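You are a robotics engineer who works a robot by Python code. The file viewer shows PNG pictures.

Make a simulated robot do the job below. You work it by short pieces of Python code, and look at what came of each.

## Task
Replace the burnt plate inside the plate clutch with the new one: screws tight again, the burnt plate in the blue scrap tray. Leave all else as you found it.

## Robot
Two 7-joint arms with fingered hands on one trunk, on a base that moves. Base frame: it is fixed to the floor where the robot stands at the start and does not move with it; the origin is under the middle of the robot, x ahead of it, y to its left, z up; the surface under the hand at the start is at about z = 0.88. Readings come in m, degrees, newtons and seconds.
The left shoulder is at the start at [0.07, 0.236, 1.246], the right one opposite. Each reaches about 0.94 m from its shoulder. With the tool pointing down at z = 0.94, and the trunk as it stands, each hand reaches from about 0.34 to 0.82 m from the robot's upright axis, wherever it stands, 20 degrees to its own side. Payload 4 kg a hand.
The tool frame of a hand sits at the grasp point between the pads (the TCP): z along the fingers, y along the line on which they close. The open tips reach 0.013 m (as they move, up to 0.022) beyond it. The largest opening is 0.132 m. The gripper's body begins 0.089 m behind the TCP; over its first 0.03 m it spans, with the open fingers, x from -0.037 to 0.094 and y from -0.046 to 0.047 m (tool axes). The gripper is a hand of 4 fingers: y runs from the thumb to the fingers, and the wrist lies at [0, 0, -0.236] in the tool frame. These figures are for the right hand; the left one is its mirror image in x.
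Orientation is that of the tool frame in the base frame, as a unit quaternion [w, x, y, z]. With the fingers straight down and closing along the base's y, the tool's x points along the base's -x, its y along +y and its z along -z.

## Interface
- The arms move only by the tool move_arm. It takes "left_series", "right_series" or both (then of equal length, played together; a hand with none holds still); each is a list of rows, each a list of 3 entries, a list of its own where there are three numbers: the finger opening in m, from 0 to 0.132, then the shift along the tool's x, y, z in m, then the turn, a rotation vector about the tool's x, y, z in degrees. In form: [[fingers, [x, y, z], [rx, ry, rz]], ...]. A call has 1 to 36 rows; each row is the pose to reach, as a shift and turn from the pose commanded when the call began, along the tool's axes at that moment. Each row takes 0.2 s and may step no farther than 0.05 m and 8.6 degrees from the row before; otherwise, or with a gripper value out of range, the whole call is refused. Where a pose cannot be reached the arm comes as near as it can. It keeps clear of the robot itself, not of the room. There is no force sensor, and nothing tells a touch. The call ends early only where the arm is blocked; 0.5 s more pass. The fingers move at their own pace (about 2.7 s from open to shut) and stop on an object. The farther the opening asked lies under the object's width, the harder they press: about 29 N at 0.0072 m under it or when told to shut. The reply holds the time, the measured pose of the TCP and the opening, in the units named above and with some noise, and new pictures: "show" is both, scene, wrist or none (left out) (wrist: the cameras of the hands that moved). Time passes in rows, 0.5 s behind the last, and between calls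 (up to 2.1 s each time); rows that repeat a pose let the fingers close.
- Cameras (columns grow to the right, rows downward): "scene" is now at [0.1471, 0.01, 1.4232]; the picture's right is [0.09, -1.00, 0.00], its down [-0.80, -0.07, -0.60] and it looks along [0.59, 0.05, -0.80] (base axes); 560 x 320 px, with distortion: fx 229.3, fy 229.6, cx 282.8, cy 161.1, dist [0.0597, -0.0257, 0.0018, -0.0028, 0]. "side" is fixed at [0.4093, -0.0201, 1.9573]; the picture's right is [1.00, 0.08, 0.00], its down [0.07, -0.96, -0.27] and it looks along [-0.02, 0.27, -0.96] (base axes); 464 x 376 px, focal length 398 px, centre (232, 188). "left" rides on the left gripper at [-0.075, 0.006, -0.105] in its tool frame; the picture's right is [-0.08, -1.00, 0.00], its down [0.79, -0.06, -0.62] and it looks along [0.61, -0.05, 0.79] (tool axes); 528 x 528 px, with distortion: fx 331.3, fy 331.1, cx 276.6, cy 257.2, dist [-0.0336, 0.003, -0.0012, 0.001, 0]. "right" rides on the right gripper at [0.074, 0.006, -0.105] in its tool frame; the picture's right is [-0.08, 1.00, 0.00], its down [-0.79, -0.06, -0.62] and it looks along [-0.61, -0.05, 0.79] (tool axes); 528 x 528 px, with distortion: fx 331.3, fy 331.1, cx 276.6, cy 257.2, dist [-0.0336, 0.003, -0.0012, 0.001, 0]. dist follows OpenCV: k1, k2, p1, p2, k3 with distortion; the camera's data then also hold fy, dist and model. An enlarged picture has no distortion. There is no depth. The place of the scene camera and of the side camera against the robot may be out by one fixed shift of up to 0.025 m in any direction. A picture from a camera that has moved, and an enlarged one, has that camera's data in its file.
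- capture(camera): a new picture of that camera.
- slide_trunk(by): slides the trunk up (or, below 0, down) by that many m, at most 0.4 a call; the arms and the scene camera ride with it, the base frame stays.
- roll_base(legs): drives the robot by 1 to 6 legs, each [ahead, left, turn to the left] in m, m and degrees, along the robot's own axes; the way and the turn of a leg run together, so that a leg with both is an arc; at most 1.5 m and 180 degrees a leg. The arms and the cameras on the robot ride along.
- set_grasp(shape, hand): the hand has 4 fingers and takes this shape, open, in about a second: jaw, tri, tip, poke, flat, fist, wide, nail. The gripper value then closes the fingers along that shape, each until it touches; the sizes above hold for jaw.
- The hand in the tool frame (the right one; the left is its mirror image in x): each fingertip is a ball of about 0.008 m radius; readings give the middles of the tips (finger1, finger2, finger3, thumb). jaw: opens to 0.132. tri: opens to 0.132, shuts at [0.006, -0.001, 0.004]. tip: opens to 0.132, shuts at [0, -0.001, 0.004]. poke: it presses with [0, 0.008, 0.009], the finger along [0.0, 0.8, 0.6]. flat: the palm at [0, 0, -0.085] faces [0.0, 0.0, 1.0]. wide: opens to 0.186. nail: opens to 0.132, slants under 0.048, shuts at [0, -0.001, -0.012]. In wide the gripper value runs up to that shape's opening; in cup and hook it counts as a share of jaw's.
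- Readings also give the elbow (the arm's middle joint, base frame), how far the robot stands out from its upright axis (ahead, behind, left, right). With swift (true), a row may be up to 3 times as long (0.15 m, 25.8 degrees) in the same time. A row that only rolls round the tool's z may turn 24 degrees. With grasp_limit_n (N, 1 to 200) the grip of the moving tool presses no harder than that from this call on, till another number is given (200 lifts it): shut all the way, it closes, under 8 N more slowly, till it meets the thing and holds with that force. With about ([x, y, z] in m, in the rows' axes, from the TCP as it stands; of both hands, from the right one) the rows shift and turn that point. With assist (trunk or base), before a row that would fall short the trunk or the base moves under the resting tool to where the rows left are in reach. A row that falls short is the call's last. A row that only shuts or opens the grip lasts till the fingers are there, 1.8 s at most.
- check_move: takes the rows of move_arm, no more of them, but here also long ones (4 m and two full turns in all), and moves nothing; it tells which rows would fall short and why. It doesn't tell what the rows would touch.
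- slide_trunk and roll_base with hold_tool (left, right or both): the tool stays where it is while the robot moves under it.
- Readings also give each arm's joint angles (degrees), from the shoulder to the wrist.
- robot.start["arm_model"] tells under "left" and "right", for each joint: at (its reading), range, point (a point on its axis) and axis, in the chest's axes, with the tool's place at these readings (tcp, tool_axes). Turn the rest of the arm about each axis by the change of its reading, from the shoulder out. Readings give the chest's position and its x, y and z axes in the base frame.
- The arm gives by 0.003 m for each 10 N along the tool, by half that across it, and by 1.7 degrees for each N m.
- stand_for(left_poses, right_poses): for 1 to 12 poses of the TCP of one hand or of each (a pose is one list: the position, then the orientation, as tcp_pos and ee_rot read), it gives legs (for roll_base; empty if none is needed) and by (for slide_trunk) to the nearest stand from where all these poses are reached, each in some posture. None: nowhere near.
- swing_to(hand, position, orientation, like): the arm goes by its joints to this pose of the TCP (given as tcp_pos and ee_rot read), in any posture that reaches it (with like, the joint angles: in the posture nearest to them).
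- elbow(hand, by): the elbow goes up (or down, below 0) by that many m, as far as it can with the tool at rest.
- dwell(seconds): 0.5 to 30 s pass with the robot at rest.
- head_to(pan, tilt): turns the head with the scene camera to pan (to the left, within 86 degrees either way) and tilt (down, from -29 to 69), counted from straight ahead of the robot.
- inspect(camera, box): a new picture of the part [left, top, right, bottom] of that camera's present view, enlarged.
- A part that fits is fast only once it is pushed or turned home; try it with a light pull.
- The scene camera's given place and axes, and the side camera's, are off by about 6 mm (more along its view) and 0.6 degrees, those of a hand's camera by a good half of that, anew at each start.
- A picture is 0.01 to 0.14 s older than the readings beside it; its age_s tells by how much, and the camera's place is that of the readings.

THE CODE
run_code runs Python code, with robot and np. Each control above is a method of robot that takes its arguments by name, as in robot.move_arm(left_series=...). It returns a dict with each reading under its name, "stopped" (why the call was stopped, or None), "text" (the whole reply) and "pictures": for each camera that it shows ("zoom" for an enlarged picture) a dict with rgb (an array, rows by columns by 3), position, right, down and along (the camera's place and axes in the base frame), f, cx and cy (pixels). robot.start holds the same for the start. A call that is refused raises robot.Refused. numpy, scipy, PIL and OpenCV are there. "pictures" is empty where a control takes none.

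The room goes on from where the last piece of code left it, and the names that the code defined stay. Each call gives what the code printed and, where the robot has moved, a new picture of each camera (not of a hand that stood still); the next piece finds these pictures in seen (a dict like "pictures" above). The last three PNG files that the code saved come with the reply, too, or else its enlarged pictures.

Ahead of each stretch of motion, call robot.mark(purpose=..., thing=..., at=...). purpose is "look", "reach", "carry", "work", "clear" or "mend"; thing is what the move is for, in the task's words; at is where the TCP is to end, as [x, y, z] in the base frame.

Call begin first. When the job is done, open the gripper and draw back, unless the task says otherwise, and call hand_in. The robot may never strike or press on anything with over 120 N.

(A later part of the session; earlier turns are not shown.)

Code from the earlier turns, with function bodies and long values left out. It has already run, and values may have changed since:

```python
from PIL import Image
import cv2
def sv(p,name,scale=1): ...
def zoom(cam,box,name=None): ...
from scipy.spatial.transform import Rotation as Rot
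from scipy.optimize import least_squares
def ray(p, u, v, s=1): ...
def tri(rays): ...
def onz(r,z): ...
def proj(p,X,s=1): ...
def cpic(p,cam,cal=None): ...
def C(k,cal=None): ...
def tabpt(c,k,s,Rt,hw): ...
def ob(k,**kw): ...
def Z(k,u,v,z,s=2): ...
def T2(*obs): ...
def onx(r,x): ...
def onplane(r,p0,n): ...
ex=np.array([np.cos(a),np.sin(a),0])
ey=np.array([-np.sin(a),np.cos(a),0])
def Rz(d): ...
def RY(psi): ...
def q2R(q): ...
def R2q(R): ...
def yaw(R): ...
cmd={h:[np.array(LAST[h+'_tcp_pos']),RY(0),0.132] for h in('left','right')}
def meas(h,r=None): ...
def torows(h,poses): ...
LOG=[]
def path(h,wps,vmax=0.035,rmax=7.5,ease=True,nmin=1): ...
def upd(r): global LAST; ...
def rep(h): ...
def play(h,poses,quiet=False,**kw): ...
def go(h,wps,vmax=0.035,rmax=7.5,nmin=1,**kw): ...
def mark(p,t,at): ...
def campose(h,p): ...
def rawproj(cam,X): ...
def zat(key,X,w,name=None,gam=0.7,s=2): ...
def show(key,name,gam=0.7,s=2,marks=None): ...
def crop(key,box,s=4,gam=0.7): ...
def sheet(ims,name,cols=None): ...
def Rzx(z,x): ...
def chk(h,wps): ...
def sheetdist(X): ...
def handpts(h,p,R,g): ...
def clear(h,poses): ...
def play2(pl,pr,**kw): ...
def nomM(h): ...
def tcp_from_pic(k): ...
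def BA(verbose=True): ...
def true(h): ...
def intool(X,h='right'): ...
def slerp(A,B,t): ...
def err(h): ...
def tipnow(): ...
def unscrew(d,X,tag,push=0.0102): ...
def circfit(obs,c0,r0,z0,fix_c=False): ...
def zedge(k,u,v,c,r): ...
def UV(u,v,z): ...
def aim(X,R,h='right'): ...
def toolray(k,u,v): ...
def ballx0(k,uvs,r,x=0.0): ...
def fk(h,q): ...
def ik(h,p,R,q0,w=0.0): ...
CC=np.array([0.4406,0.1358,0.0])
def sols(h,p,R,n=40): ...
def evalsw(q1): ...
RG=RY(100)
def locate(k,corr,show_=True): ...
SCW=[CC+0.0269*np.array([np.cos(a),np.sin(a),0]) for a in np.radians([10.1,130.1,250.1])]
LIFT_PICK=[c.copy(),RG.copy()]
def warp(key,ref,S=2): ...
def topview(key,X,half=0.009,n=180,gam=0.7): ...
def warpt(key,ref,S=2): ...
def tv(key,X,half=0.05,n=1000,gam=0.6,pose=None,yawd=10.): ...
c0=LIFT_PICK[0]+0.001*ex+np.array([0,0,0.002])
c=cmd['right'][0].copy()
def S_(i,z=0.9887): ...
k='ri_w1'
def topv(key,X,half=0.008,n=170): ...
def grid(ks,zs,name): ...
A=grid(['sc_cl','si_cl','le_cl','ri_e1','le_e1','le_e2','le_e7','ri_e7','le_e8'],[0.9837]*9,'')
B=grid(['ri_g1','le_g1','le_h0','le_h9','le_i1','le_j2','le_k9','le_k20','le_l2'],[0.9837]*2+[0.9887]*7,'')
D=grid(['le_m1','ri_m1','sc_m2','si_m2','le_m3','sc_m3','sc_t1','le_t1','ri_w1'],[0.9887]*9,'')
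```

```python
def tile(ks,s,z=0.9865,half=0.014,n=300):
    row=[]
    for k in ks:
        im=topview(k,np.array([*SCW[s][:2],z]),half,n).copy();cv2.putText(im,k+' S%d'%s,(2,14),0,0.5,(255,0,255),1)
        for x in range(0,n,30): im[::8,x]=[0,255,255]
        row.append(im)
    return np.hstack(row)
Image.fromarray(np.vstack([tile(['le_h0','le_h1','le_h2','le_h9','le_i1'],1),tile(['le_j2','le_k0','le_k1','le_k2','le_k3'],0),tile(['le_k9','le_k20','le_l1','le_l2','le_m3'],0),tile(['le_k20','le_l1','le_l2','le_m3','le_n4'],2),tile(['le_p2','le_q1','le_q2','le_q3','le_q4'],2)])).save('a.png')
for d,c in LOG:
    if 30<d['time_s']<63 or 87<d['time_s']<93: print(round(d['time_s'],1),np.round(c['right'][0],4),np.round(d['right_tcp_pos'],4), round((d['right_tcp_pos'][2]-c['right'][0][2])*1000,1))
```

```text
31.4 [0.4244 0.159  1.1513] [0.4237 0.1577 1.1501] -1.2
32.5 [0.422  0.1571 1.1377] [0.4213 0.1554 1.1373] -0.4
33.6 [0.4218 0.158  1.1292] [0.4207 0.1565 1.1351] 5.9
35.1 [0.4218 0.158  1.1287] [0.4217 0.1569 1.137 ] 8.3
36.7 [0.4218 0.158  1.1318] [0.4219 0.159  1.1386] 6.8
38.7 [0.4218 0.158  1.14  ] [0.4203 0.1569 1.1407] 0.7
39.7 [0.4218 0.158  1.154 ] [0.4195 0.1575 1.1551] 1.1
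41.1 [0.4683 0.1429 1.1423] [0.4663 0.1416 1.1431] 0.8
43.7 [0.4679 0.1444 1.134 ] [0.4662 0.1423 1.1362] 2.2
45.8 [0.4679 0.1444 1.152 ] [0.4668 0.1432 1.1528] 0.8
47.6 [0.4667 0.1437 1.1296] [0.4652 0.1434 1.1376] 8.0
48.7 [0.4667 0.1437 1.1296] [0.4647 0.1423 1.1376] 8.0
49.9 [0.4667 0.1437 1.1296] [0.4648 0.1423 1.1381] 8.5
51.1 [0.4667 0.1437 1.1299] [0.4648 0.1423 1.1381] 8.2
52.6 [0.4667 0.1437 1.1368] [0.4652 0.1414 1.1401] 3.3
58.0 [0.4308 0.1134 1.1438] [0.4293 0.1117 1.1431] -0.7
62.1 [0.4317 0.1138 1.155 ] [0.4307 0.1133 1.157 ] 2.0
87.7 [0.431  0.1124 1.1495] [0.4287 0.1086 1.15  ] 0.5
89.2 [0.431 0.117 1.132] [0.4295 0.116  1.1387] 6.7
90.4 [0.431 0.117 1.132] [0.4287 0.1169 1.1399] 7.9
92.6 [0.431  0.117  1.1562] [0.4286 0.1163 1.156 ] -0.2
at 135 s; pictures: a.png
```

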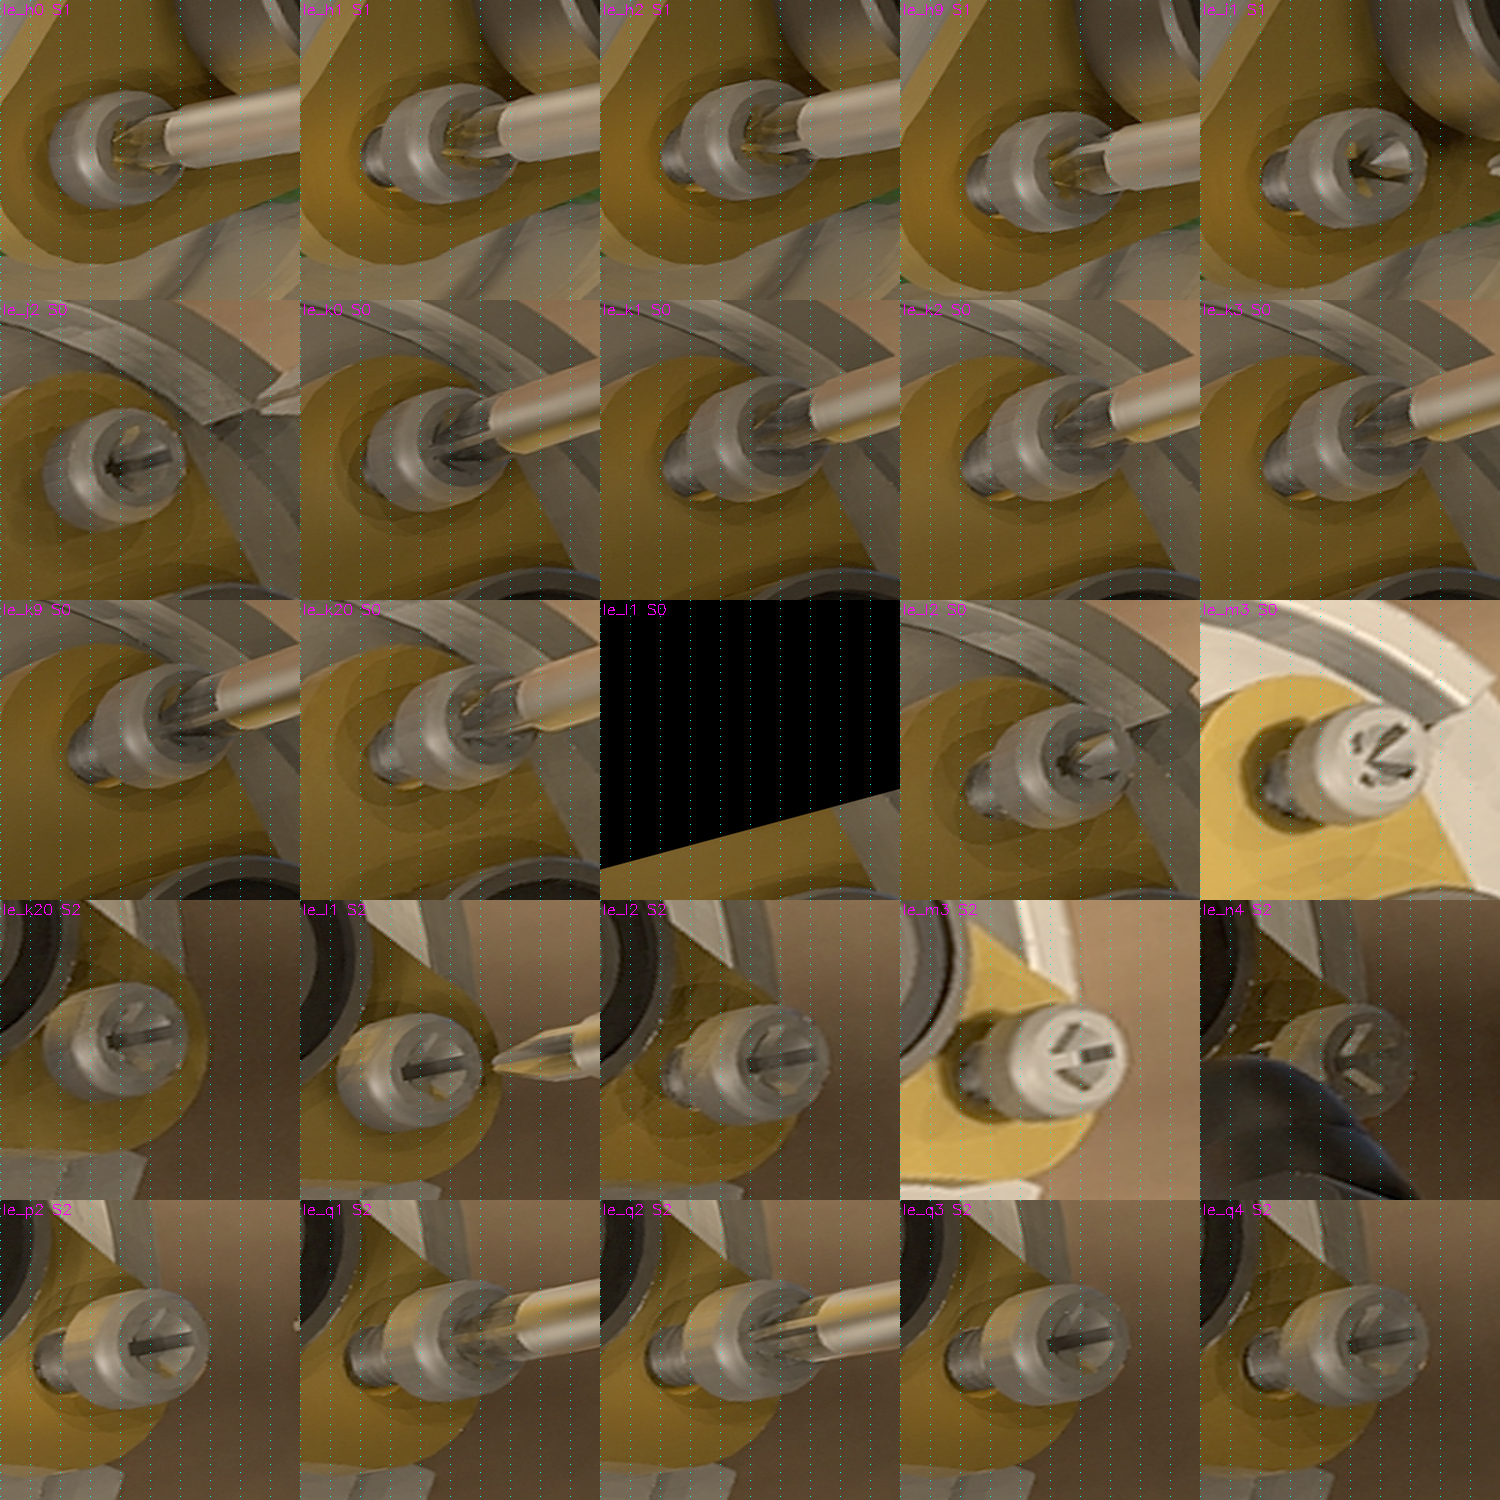

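```python
c=cmd['right'][0].copy()
mark('carry','lifter plate with its three screws',[0.68,-0.14,0.915])
play('right',[(c+[0,0,z],RG,0.044) for z in (0.002,0.004,0.006)])
zat('ri_w2',np.array([0.4406,0.1358,0.983]),280,'a.png')
zat('le_w2',np.array([0.4406,0.1358,0.982]),70,'b.png')
```

```text
right t 136.0 pos [0.4475 0.1399 0.9902] yaw 100.0 err mm [-2.5046  0.9954  1.4   ] rot err [ 0.09 -0.07 -0.02] gap 0.0457 stopped None
   tips [[0.0226, 0.0318, 0.0049], [-0.0003, 0.0293, 0.005], [-0.0237, 0.0318, 0.0049], [-0.0005, -0.0299, 0.0025]] j [122.9, 8.2, -119.8, 106.5, -57.4, 24.5, 14.9] chest [0.0033, 0.0031, 1.2459]
at 136 s; pictures: scene, right, side, a.png, b.png
```

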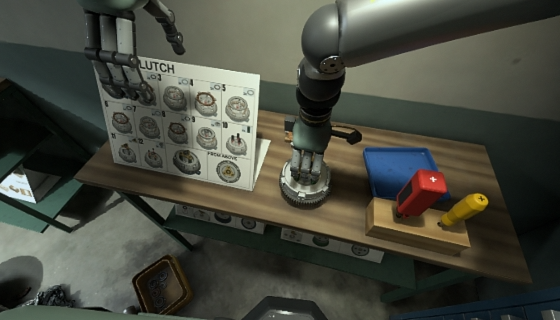

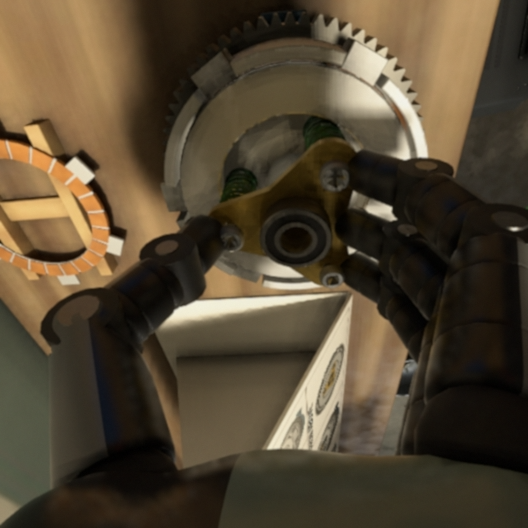

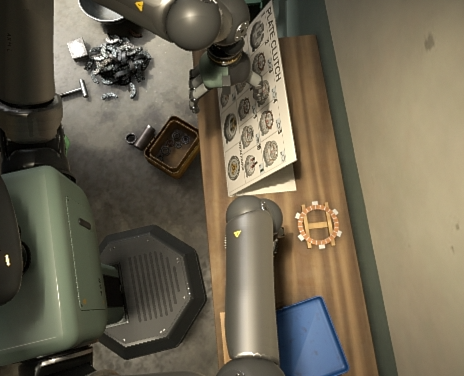

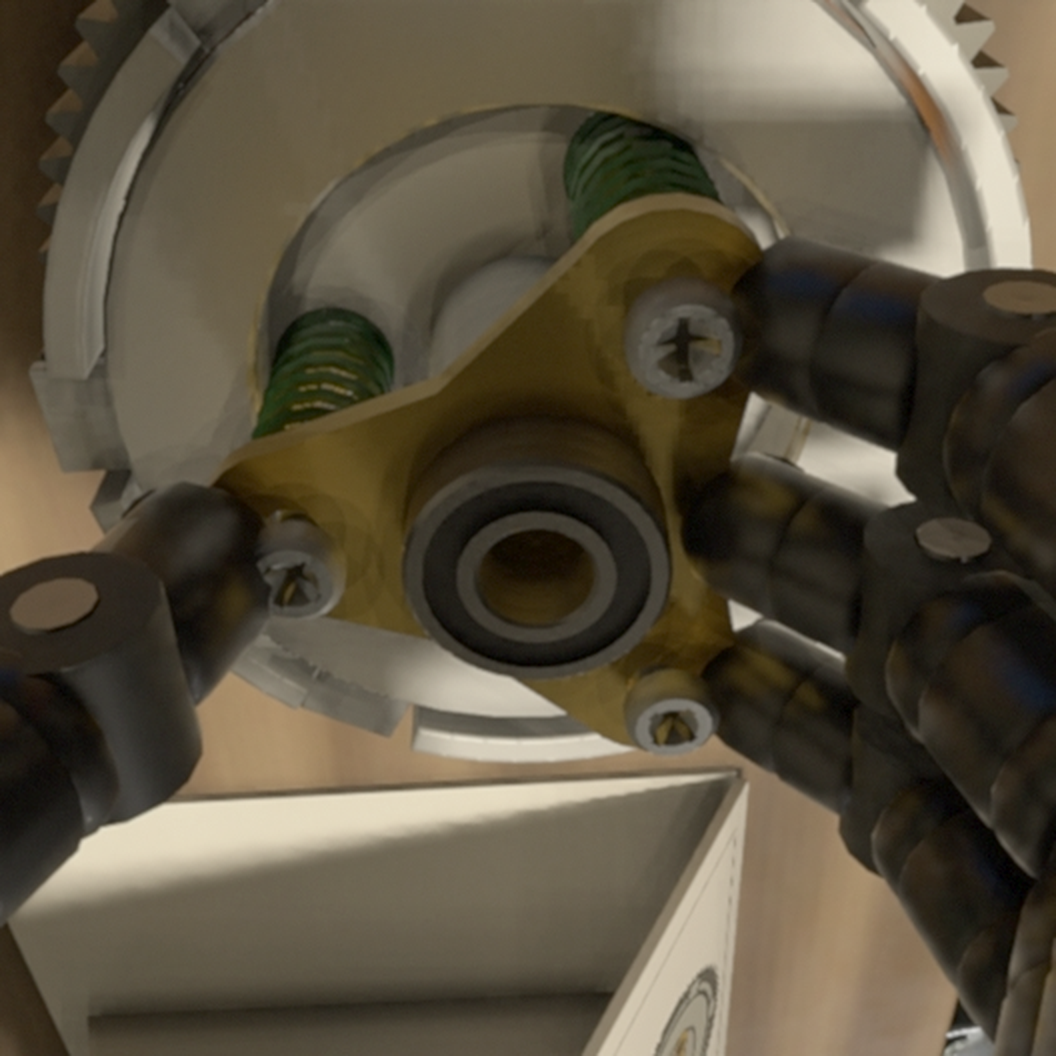

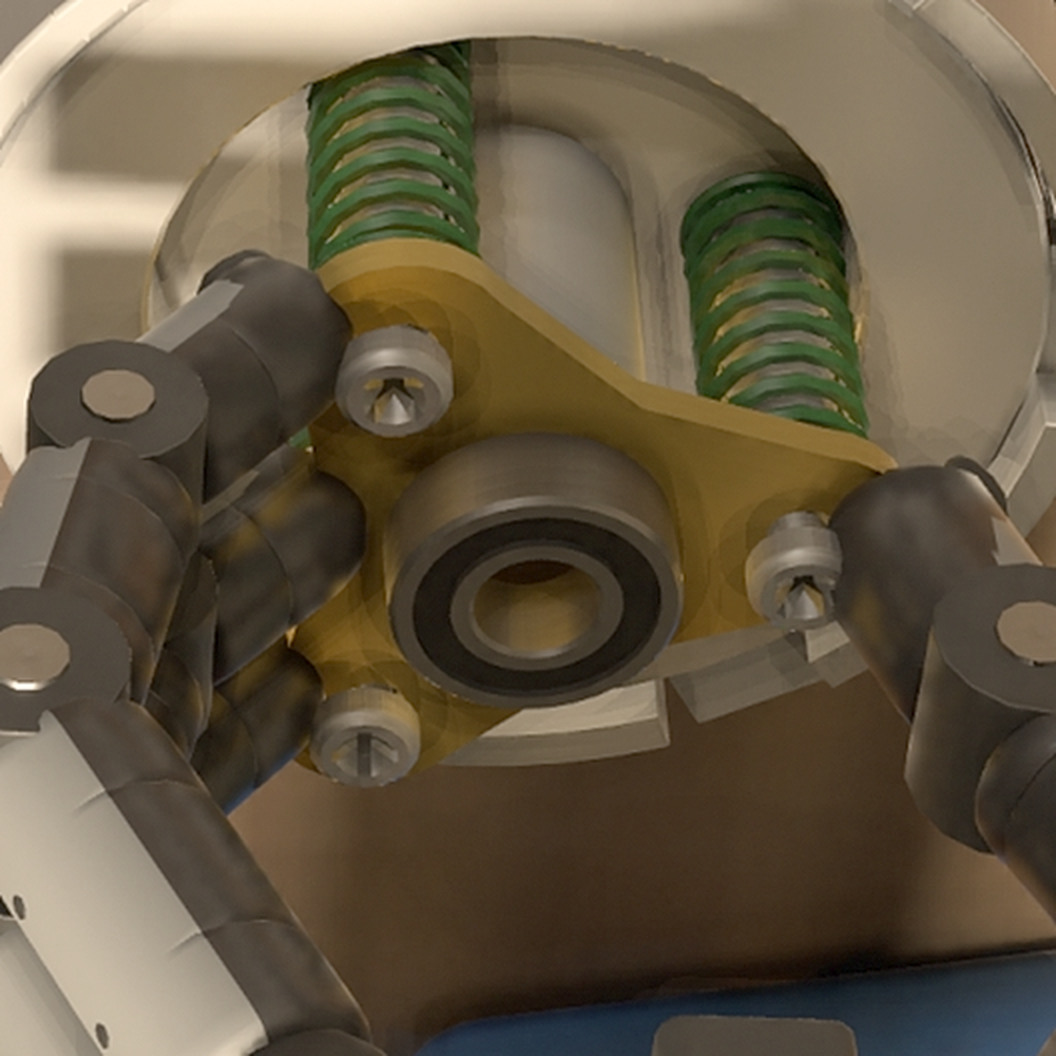

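```python
for d,c in LOG:
    if 72<d['time_s']<77 or 103<d['time_s']<112:
        print(round(d['time_s'],1),np.round(c['right'][0],4),round(yaw(c['right'][1]),1) if callable(yaw) else '',c['right'][2],'| meas',np.round(d['right_tcp_pos'],4), round((d['right_tcp_pos'][2]-c['right'][0][2])*1000,1),d['right_finger_gap'],np.round(np.array(d['right_fingertips'])[[1,3]]*1000,1).tolist())
for k,n in zip(('ri_n3','ri_r5','ri_r6'),'abc'): show(k,n+'.png',0.55)
```

```text
72.4 [0.4406 0.135  1.0117] 70.0 0.037000000000000005 | meas [0.439  0.1336 1.0121] 0.4 0.0331 [[0.0, 20.0, 3.8], [-0.1, -24.6, 3.4]]
73.6 [0.4399 0.1365 0.9942] 70.0 0.035 | meas [0.4382 0.1356 0.9952] 1.0 0.0344 [[0.3, 26.2, 4.9], [0.3, -27.0, 4.1]]
74.7 [0.4399 0.1365 0.9942] 70.0 0.022 | meas [0.4376 0.1332 0.9957] 1.5 0.027 [[0.0, 17.5, 3.9], [-0.5, -23.7, 3.4]]
76.3 [0.4399 0.1365 1.0102] 70.0 0.022 | meas [0.4386 0.1355 1.0101] -0.1 0.0217 [[-0.1, 18.3, 5.3], [0.2, -20.1, 5.1]]
103.1 [0.4404 0.1375 1.0102] 70.0 0.037 | meas [0.4395 0.1351 1.0124] 2.2 0.0366 [[0.3, 17.6, 2.8], [-1.0, -31.2, 3.7]]
104.6 [0.4418 0.1376 0.9912] 70.0 0.037 | meas [0.4394 0.1376 0.994 ] 2.8 0.0389 [[-0.4, 26.2, 4.3], [0.7, -29.1, 3.3]]
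105.3 [0.4418 0.1376 0.9912] 70.0 0.021 | meas [0.4398 0.1371 0.995 ] 3.8 0.0356 [[0.0, 24.1, 5.2], [0.4, -28.2, 4.0]]
106.9 [0.4418 0.1376 0.9938] 70.0 0.021 | meas [0.4391 0.1352 0.9942] 0.4 0.029 [[0.0, 15.6, 3.0], [0.1, -23.8, 3.7]]
108.6 [0.4418 0.1376 1.0088] 70.0 0.021 | meas [0.4395 0.1383 1.0083] -0.5 0.0185 [[0.5, 12.1, 3.7], [0.2, -17.9, 1.9]]
109.8 [0.4418 0.1376 1.0013] 70.0 0.021 | meas [0.4405 0.1364 1.0006] -0.7 0.0208 [[0.1, 19.4, 5.0], [-0.1, -19.0, 2.5]]
111.0 [0.4418 0.1376 1.0158] 70.0 0.05 | meas [0.441  0.1368 1.0153] -0.5 0.0455 [[0.0, 32.4, 5.8], [-0.2, -32.8, 3.5]]
111.9 [0.4418 0.1376 1.0158] 70.0 0.05 | meas [0.4411 0.1369 1.0153] -0.5 0.1314 [[0.6, 72.6, 6.8], [-0.1, -73.2, 4.5]]
at 136 s; pictures: a.png, b.png, c.png
```

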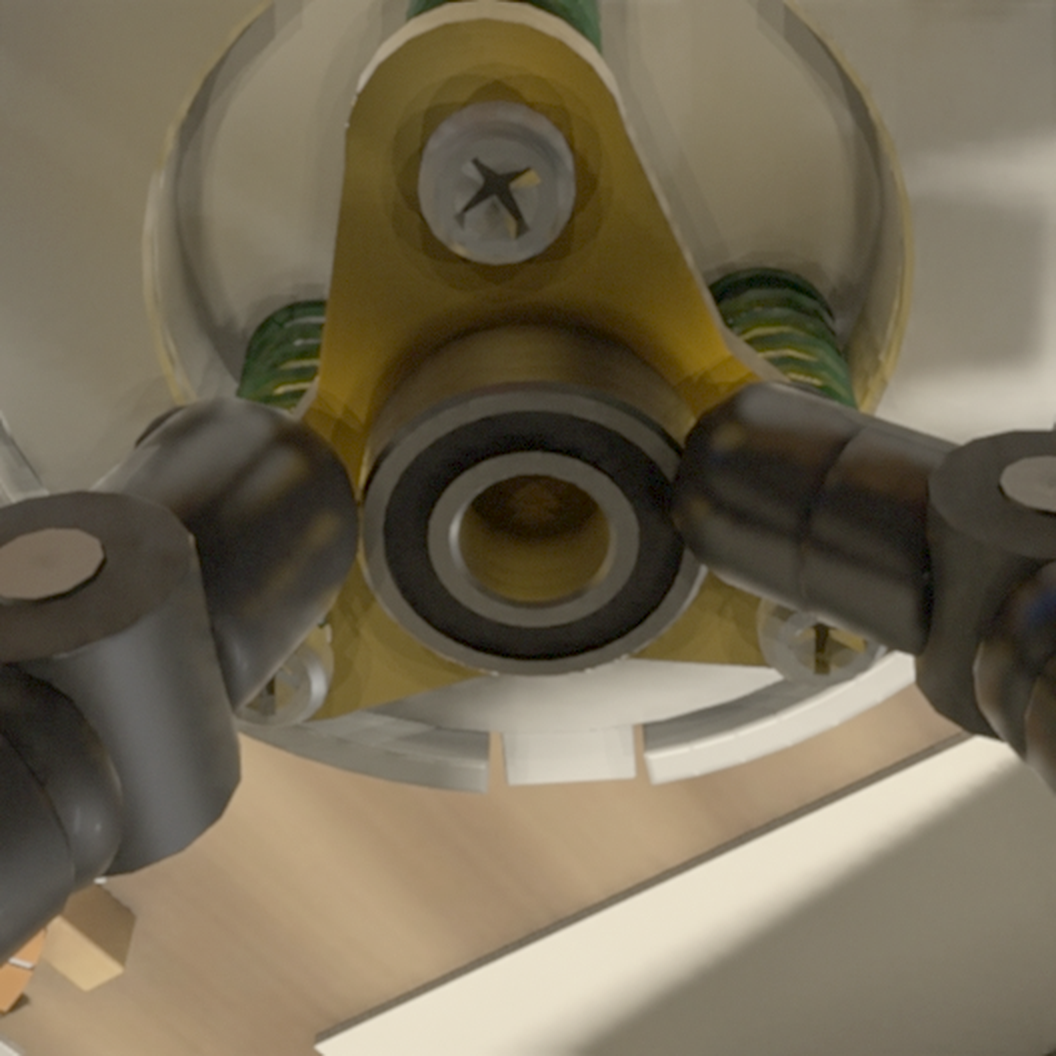

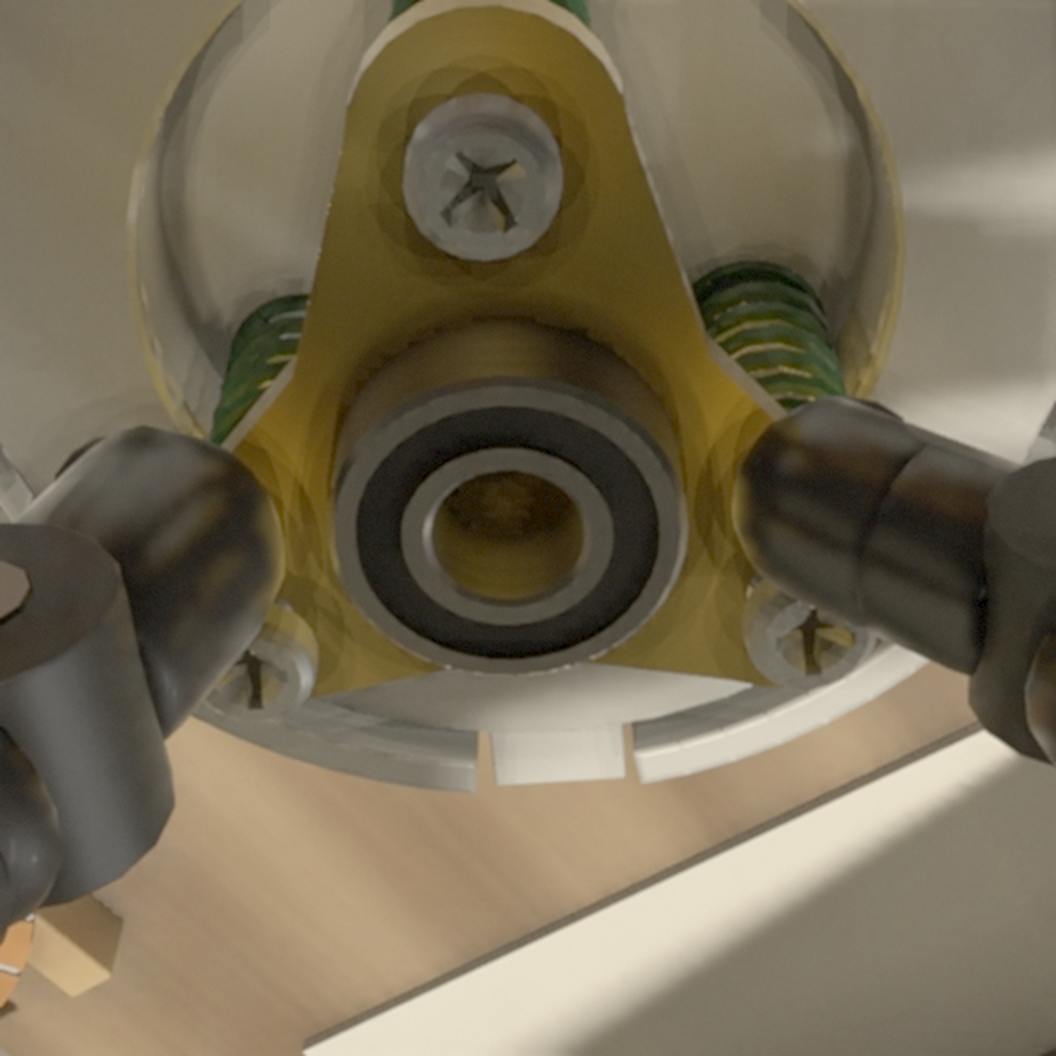

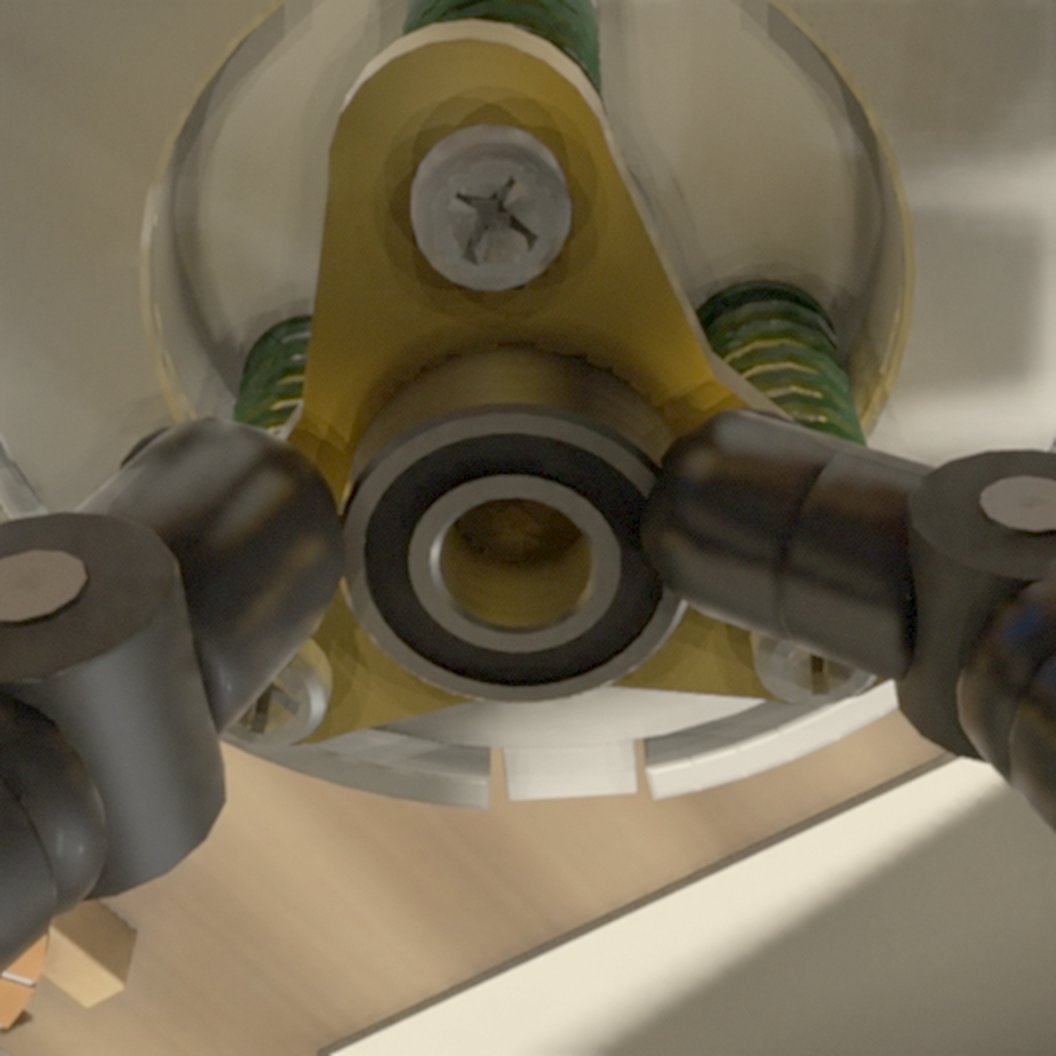

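```python
def rel(k,scr,bear,th,f2):
    p,R=locate(k,[(S_(i),*scr[i]) for i in scr],False)
    t=ballx0(k,th,0.0093);f=ballx0(k,f2,0.0082)
    out=[]
    print(k,'TCP',np.round(p,4),'read',np.round(tcp_from_pic(k)[0],4),'centre in tool',np.round(R.T@(np.array([*CC[:2],0.9893])-p)*1000,1))
    for nm,b in(('thumb',t),('f2',f)):
        X=p+R@np.array([0,b[0],b[1]])
        print('  ',nm,np.round(b*1000,1),'z',round(X[2],4),'R',round(np.linalg.norm((X-CC)[:2])*1000,1),'d screws',[round(np.linalg.norm((X-SCW[i])[:2])*1000,1) for i in range(3)])
    # bearing size from left/right/top/bottom
    ds=[toolray(k,*q) for q in bear]
    def f(x): 
        r=[]
        for o,d in ds:
            X=o+d*(x[2]-o[2])/d[2];r.append(np.hypot(X[0]-x[0],X[1]-x[1])-0.014)
        return r
    s=least_squares(f,[0,0,0.005],x_scale=0.001);print('   bearing top (R=14) in tool',np.round(s.x*1000,1),np.round(s.fun*1000,2))
rel('ri_n3',{2:(497,186),0:(272,682),1:(820,642)},[(364,550),(540,387),(530,673),(420,430),(650,430),(420,640),(640,645)],[(358,520),(345,465),(310,425),(345,580)],[(674,500),(684,455),(712,410),(690,545)])
rel('ri_r5',{2:(484,184),0:(255,670),1:(812,635)},[(333,540),(510,385),(510,670),(688,520),(390,430),(630,430),(390,635),(625,640)],[(283,545),(270,495),(235,455),(268,600)],[(735,500),(745,455),(775,420),(755,555)])
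rel('ri_r6',{2:(492,212),0:(272,705),1:(815,658)},[(345,570),(520,412),(515,700),(400,455),(635,452),(400,663),(630,665)],[(345,550),(333,495),(298,450),(333,600)],[(642,525),(655,475),(685,435),(660,572)])
```

```text
ri_n3 TCP [0.4386 0.1338 0.9934] read [0.4373 0.1336 0.9936] centre in tool [-2.6 -1.1  4.1]
   thumb [-23.4   3.2] z 0.9901 R 22.5 d screws [np.float64(16.3), np.float64(48.4), np.float64(32.8)]
   f2 [18.3  2.8] z 0.9906 R 19.6 d screws [np.float64(45.6), np.float64(16.2), np.float64(31.3)]
   bearing top (R=14) in tool [-7.7 -1.2  9.4] [-0.02  0.33 -0.12 -0.22 -0.18  0.14  0.06]
ri_r5 TCP [0.4386 0.1356 0.9954] read [0.4381 0.1347 0.9953] centre in tool [-0.8 -1.8  6.1]
   thumb [-29.4   4. ] z 0.9913 R 27.6 d screws [np.float64(15.1), np.float64(52.9), np.float64(37.8)]
   f2 [23.3  5. ] z 0.9905 R 25.1 d screws [np.float64(50.4), np.float64(14.3), np.float64(36.3)]
   bearing top (R=14) in tool [-5.1 -2.7 10. ] [ 0.36  0.04 -0.48  0.38 -0.3  -0.25  0.14  0.08]
ri_r6 TCP [0.4384 0.1329 0.9943] read [0.4383 0.1349 0.9938] centre in tool [-3.5 -1.   5. ]
   thumb [-24.    2.5] z 0.9918 R 23.3 d screws [np.float64(17.4), np.float64(49.4), np.float64(32.4)]
   f2 [16.3  1.7] z 0.9925 R 17.7 d screws [np.float64(44.0), np.float64(17.6), np.float64(29.5)]
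   bearing top (R=14) in tool [-7.3 -2.   7.9] [-0.02  0.2   0.04 -0.21 -0.01  0.11 -0.11]
at 136 s; pictures: none, as the robot has not moved
```

```python
R70=RY(70)
ERRn=np.array([-0.0022,-0.0012,0.0005])
bt=np.array([*CC[:2],0])+0.0008*ex
pin=bt+R70@np.array([0.004,0.001,0])-ERRn;pin[2]=0.9885
print(pin)
mark('mend','lifter plate: set it back and grip it by its bearing',pin)
c=cmd['right'][0].copy()
play('right',[(c-[0,0,0.004],RG,0.044),(c-[0,0,0.004],RG,0.066)],grasp_limit_n=200,quiet=True)
go('right',[(c+[0,0,0.012],RG,0.07),(pin+[0,0,0.028],R70,0.08)],vmax=0.015,rmax=8)
r=robot.set_grasp(shape='tip',hand='right');cmd['right'][2]=0.132;upd(r)
h=pin+[0,0,0.028]
play('right',[(h,R70,0.038),(h-[0,0,0.006],R70,0.038),(h-[0,0,0.011],R70,0.038),(h-[0,0,0.013],R70,0.038)])
zat('ri_x1',np.array([0.4406,0.1358,0.983]),240,'a.png')
zat('le_x1',np.array([0.4406,0.1358,0.985]),80,'b.png')
```

```text
[0.4413 0.1337 0.9885]
right t 139.2 pos [0.4405 0.1329 1.0177] yaw 69.8 err mm [-0.7801 -0.8222  1.2   ] rot err [-0.09 -0.07 -0.2 ] gap 0.078 stopped None
   tips [[0.022, 0.0478, 0.0054], [-0.0001, 0.048, 0.0048], [-0.0233, 0.0482, 0.0048], [-0.0004, -0.0487, 0.0032]] j [123.3, 10.8, -114.3, 108.1, -63.3, 25.6, 44.6] chest [0.0037, 0.0032, 1.2457]
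right t 143.4 pos [0.4402 0.1331 1.0037] yaw 69.9 err mm [-1.0801 -0.6222  0.2   ] rot err [-0.19 -0.13 -0.11] gap 0.0381 stopped None
   tips [[0.0229, 0.1016, -0.0117], [0.0004, 0.0272, 0.0055], [-0.0232, 0.1012, -0.0109], [-0.0005, -0.0287, 0.0025]] j [122.6, 10.1, -115.8, 108.1, -61.7, 24.5, 45.0] chest [0.0036, 0.0032, 1.246]
at 143 s; pictures: scene, right, side, a.png, b.png
```

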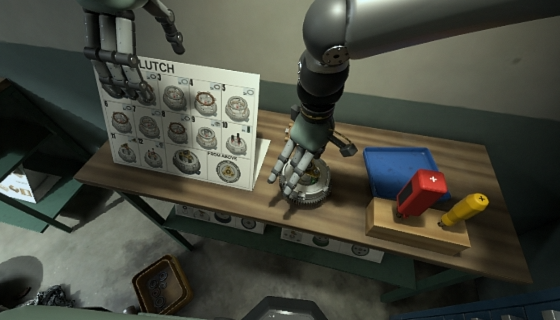

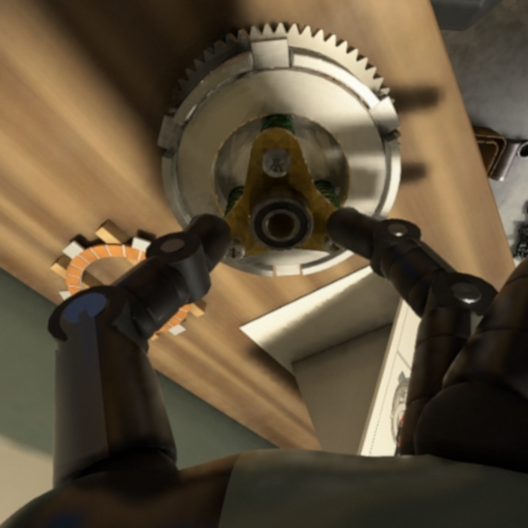

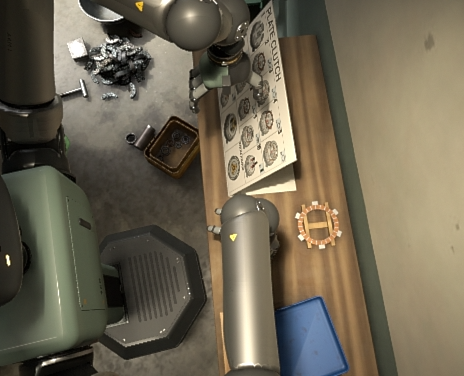

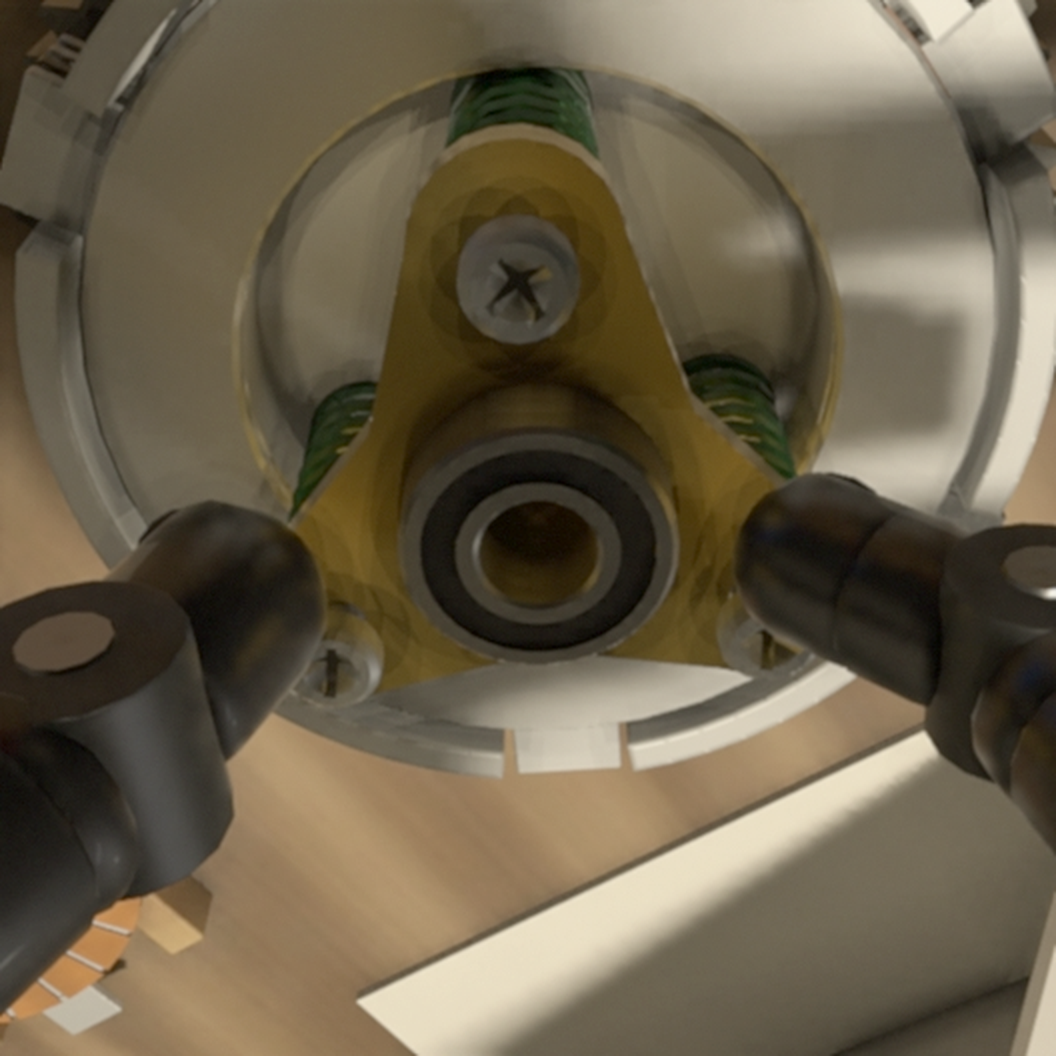

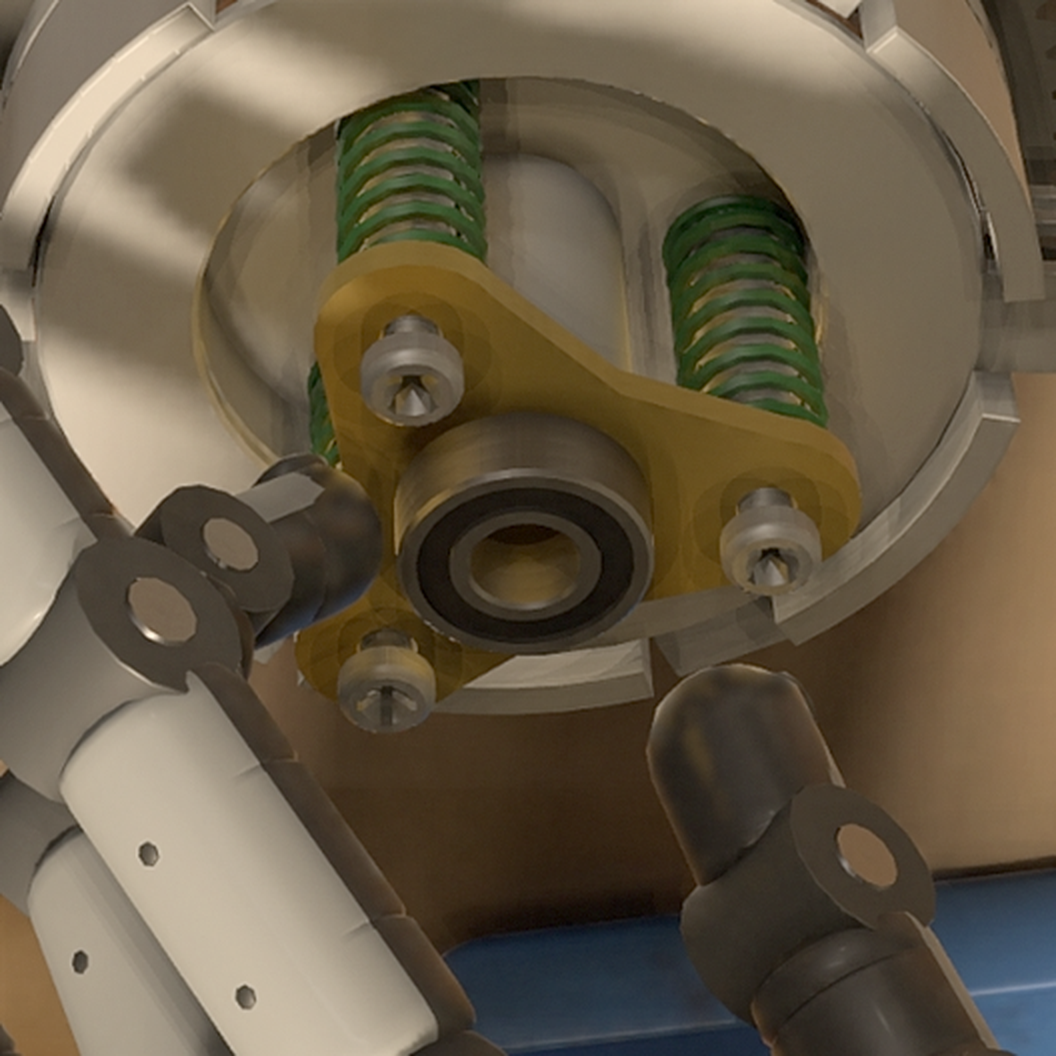

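```python
def shifted(k,corr):
    """camera k turned a little so that the landmarks fit (for far cameras)"""
    q=C(k)
    def mv(x):
        Q=Rot.from_rotvec(x).as_matrix();r=dict(q)
        for a in('right','down','along'): r[a]=Q@q[a]
        return r
    s=least_squares(lambda x:np.concatenate([proj(mv(x),X,2)-[u,v] for X,u,v in corr]+[x/0.01]),np.zeros(3),x_scale=0.001)
    print('  far cam res',np.round(s.fun[:-3],1));return mv(s.x)
def joint(kr,corr_r,balls_t,kl,corr_l,sil):
    """balls_t: {name:(tool xyz,r)}, sil: {name:[(u,v)..]} in the far picture"""
    p0,R0_=tcp_from_pic(kr);q=C(kr);ql=shifted(kl,corr_l)
    def mv(x):
        Q=Rz(x[3]);r=dict(q);r['position']=p0+x[:3]+Q@(q['position']-p0)
        for a in('right','down','along'): r[a]=Q@q[a]
        return r
    def f(x):
        r=mv(x);res=[proj(r,X,2)-[u,v] for X,u,v in corr_r]
        for n,uvs in sil.items():
            B=p0+x[:3]+Rz(x[3])@R0_@balls_t[n][0]
            for uv in uvs:
                o,d=ray(ql,*uv,2);res.append([(np.linalg.norm(np.cross(d,B-o))-balls_t[n][1])*8000])
        return np.concatenate(res+[x[:3]/0.003,[x[3]/0.5]])
    s=least_squares(f,np.zeros(4),x_scale=[.001,.001,.001,.1]);print('  joint shift',np.round(s.x[:3]*1000,1),round(s.x[3],2),'res',np.round(s.fun[:-4],1))
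    return p0+s.x[:3],Rz(s.x[3])@R0_
k='ri_x1'
t=ballx0(k,[(323,605),(312,558),(280,522),(310,650)],0.0093);f=ballx0(k,[(736,560),(746,520),(775,490),(755,610)],0.0082);print(t,f)
cr=[(S_(2),518,285),(S_(0),333,668),(S_(1),766,643)]
print(locate(k,cr))
p,R=joint(k,cr,{'t':(np.array([0,*t]),0.0093),'f':(np.array([0,*f]),0.0082)},'le_x1',[(S_(1),413,392),(S_(0),771,561),(S_(2),386,702)],{'t':[(646,750),(660,705),(695,672),(652,785)],'f':[(382,530),(372,495),(348,473),(370,578)]})
print(p,'centre in tool',R.T@(np.array([*CC[:2],0.9893])-p))
```

```text
[-0.0288  0.0037] [0.0272 0.0047]
locate: shift mm [1.3674 0.7218 0.8021] yaw 0.04 res [ 0.5  3.  -3.3 -1.2  2.7 -2.4]
(array([0.4398, 0.132 , 1.005 ]), array([[-0.3417, -0.9398, -0.0005],
       [-0.9398,  0.3417, -0.0026],
       [ 0.0026, -0.0004, -1.    ]]))
  far cam res [-1.  -1.3  0.5  0.9  0.5  0.4]
  joint shift [ 1.7  1.5 -0.7] -0.5 res [-2.9  0.4 -4.3  2.3  6.5 -2.5  2.  -0.3 -0.3  3.6  1.3  3.5  2.  -1.1]
[0.4401 0.1328 1.0035] centre in tool [-0.003   0.0006  0.0142]
at 143 s; pictures: none, as the robot has not moved
```

```python
c=cmd['right'][0].copy()
pin=c+R70@np.array([0.0008,0.0007,0])-[0,0,0.0152]
play('right',[(pin+[0,0,z],R70,0.038) for z in(0.009,0.004,0.001,0)])
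zat('ri_x2',np.array([0.4406,0.1358,0.983]),240,'a.png')
zat('le_x2',np.array([0.4406,0.1358,0.985]),80,'b.png')
zat('sc_x2',np.array([0.4406,0.1358,0.985]),60,'c.png')
```

```text
right t 144.5 pos [0.4379 0.1333 0.9908] yaw 69.9 err mm [-2.4487  0.0902  2.5   ] rot err [-0.19 -0.13 -0.11] gap 0.039 stopped None
   tips [[0.023, 0.1031, -0.0115], [0.0004, 0.0272, 0.0055], [-0.0232, 0.1012, -0.0109], [-0.0005, -0.0287, 0.0025]] j [121.1, 10.0, -116.3, 108.5, -61.2, 22.7, 45.3] chest [0.0032, 0.003, 1.246]
at 145 s; pictures: scene, right, side, a.png, b.png, c.png
```

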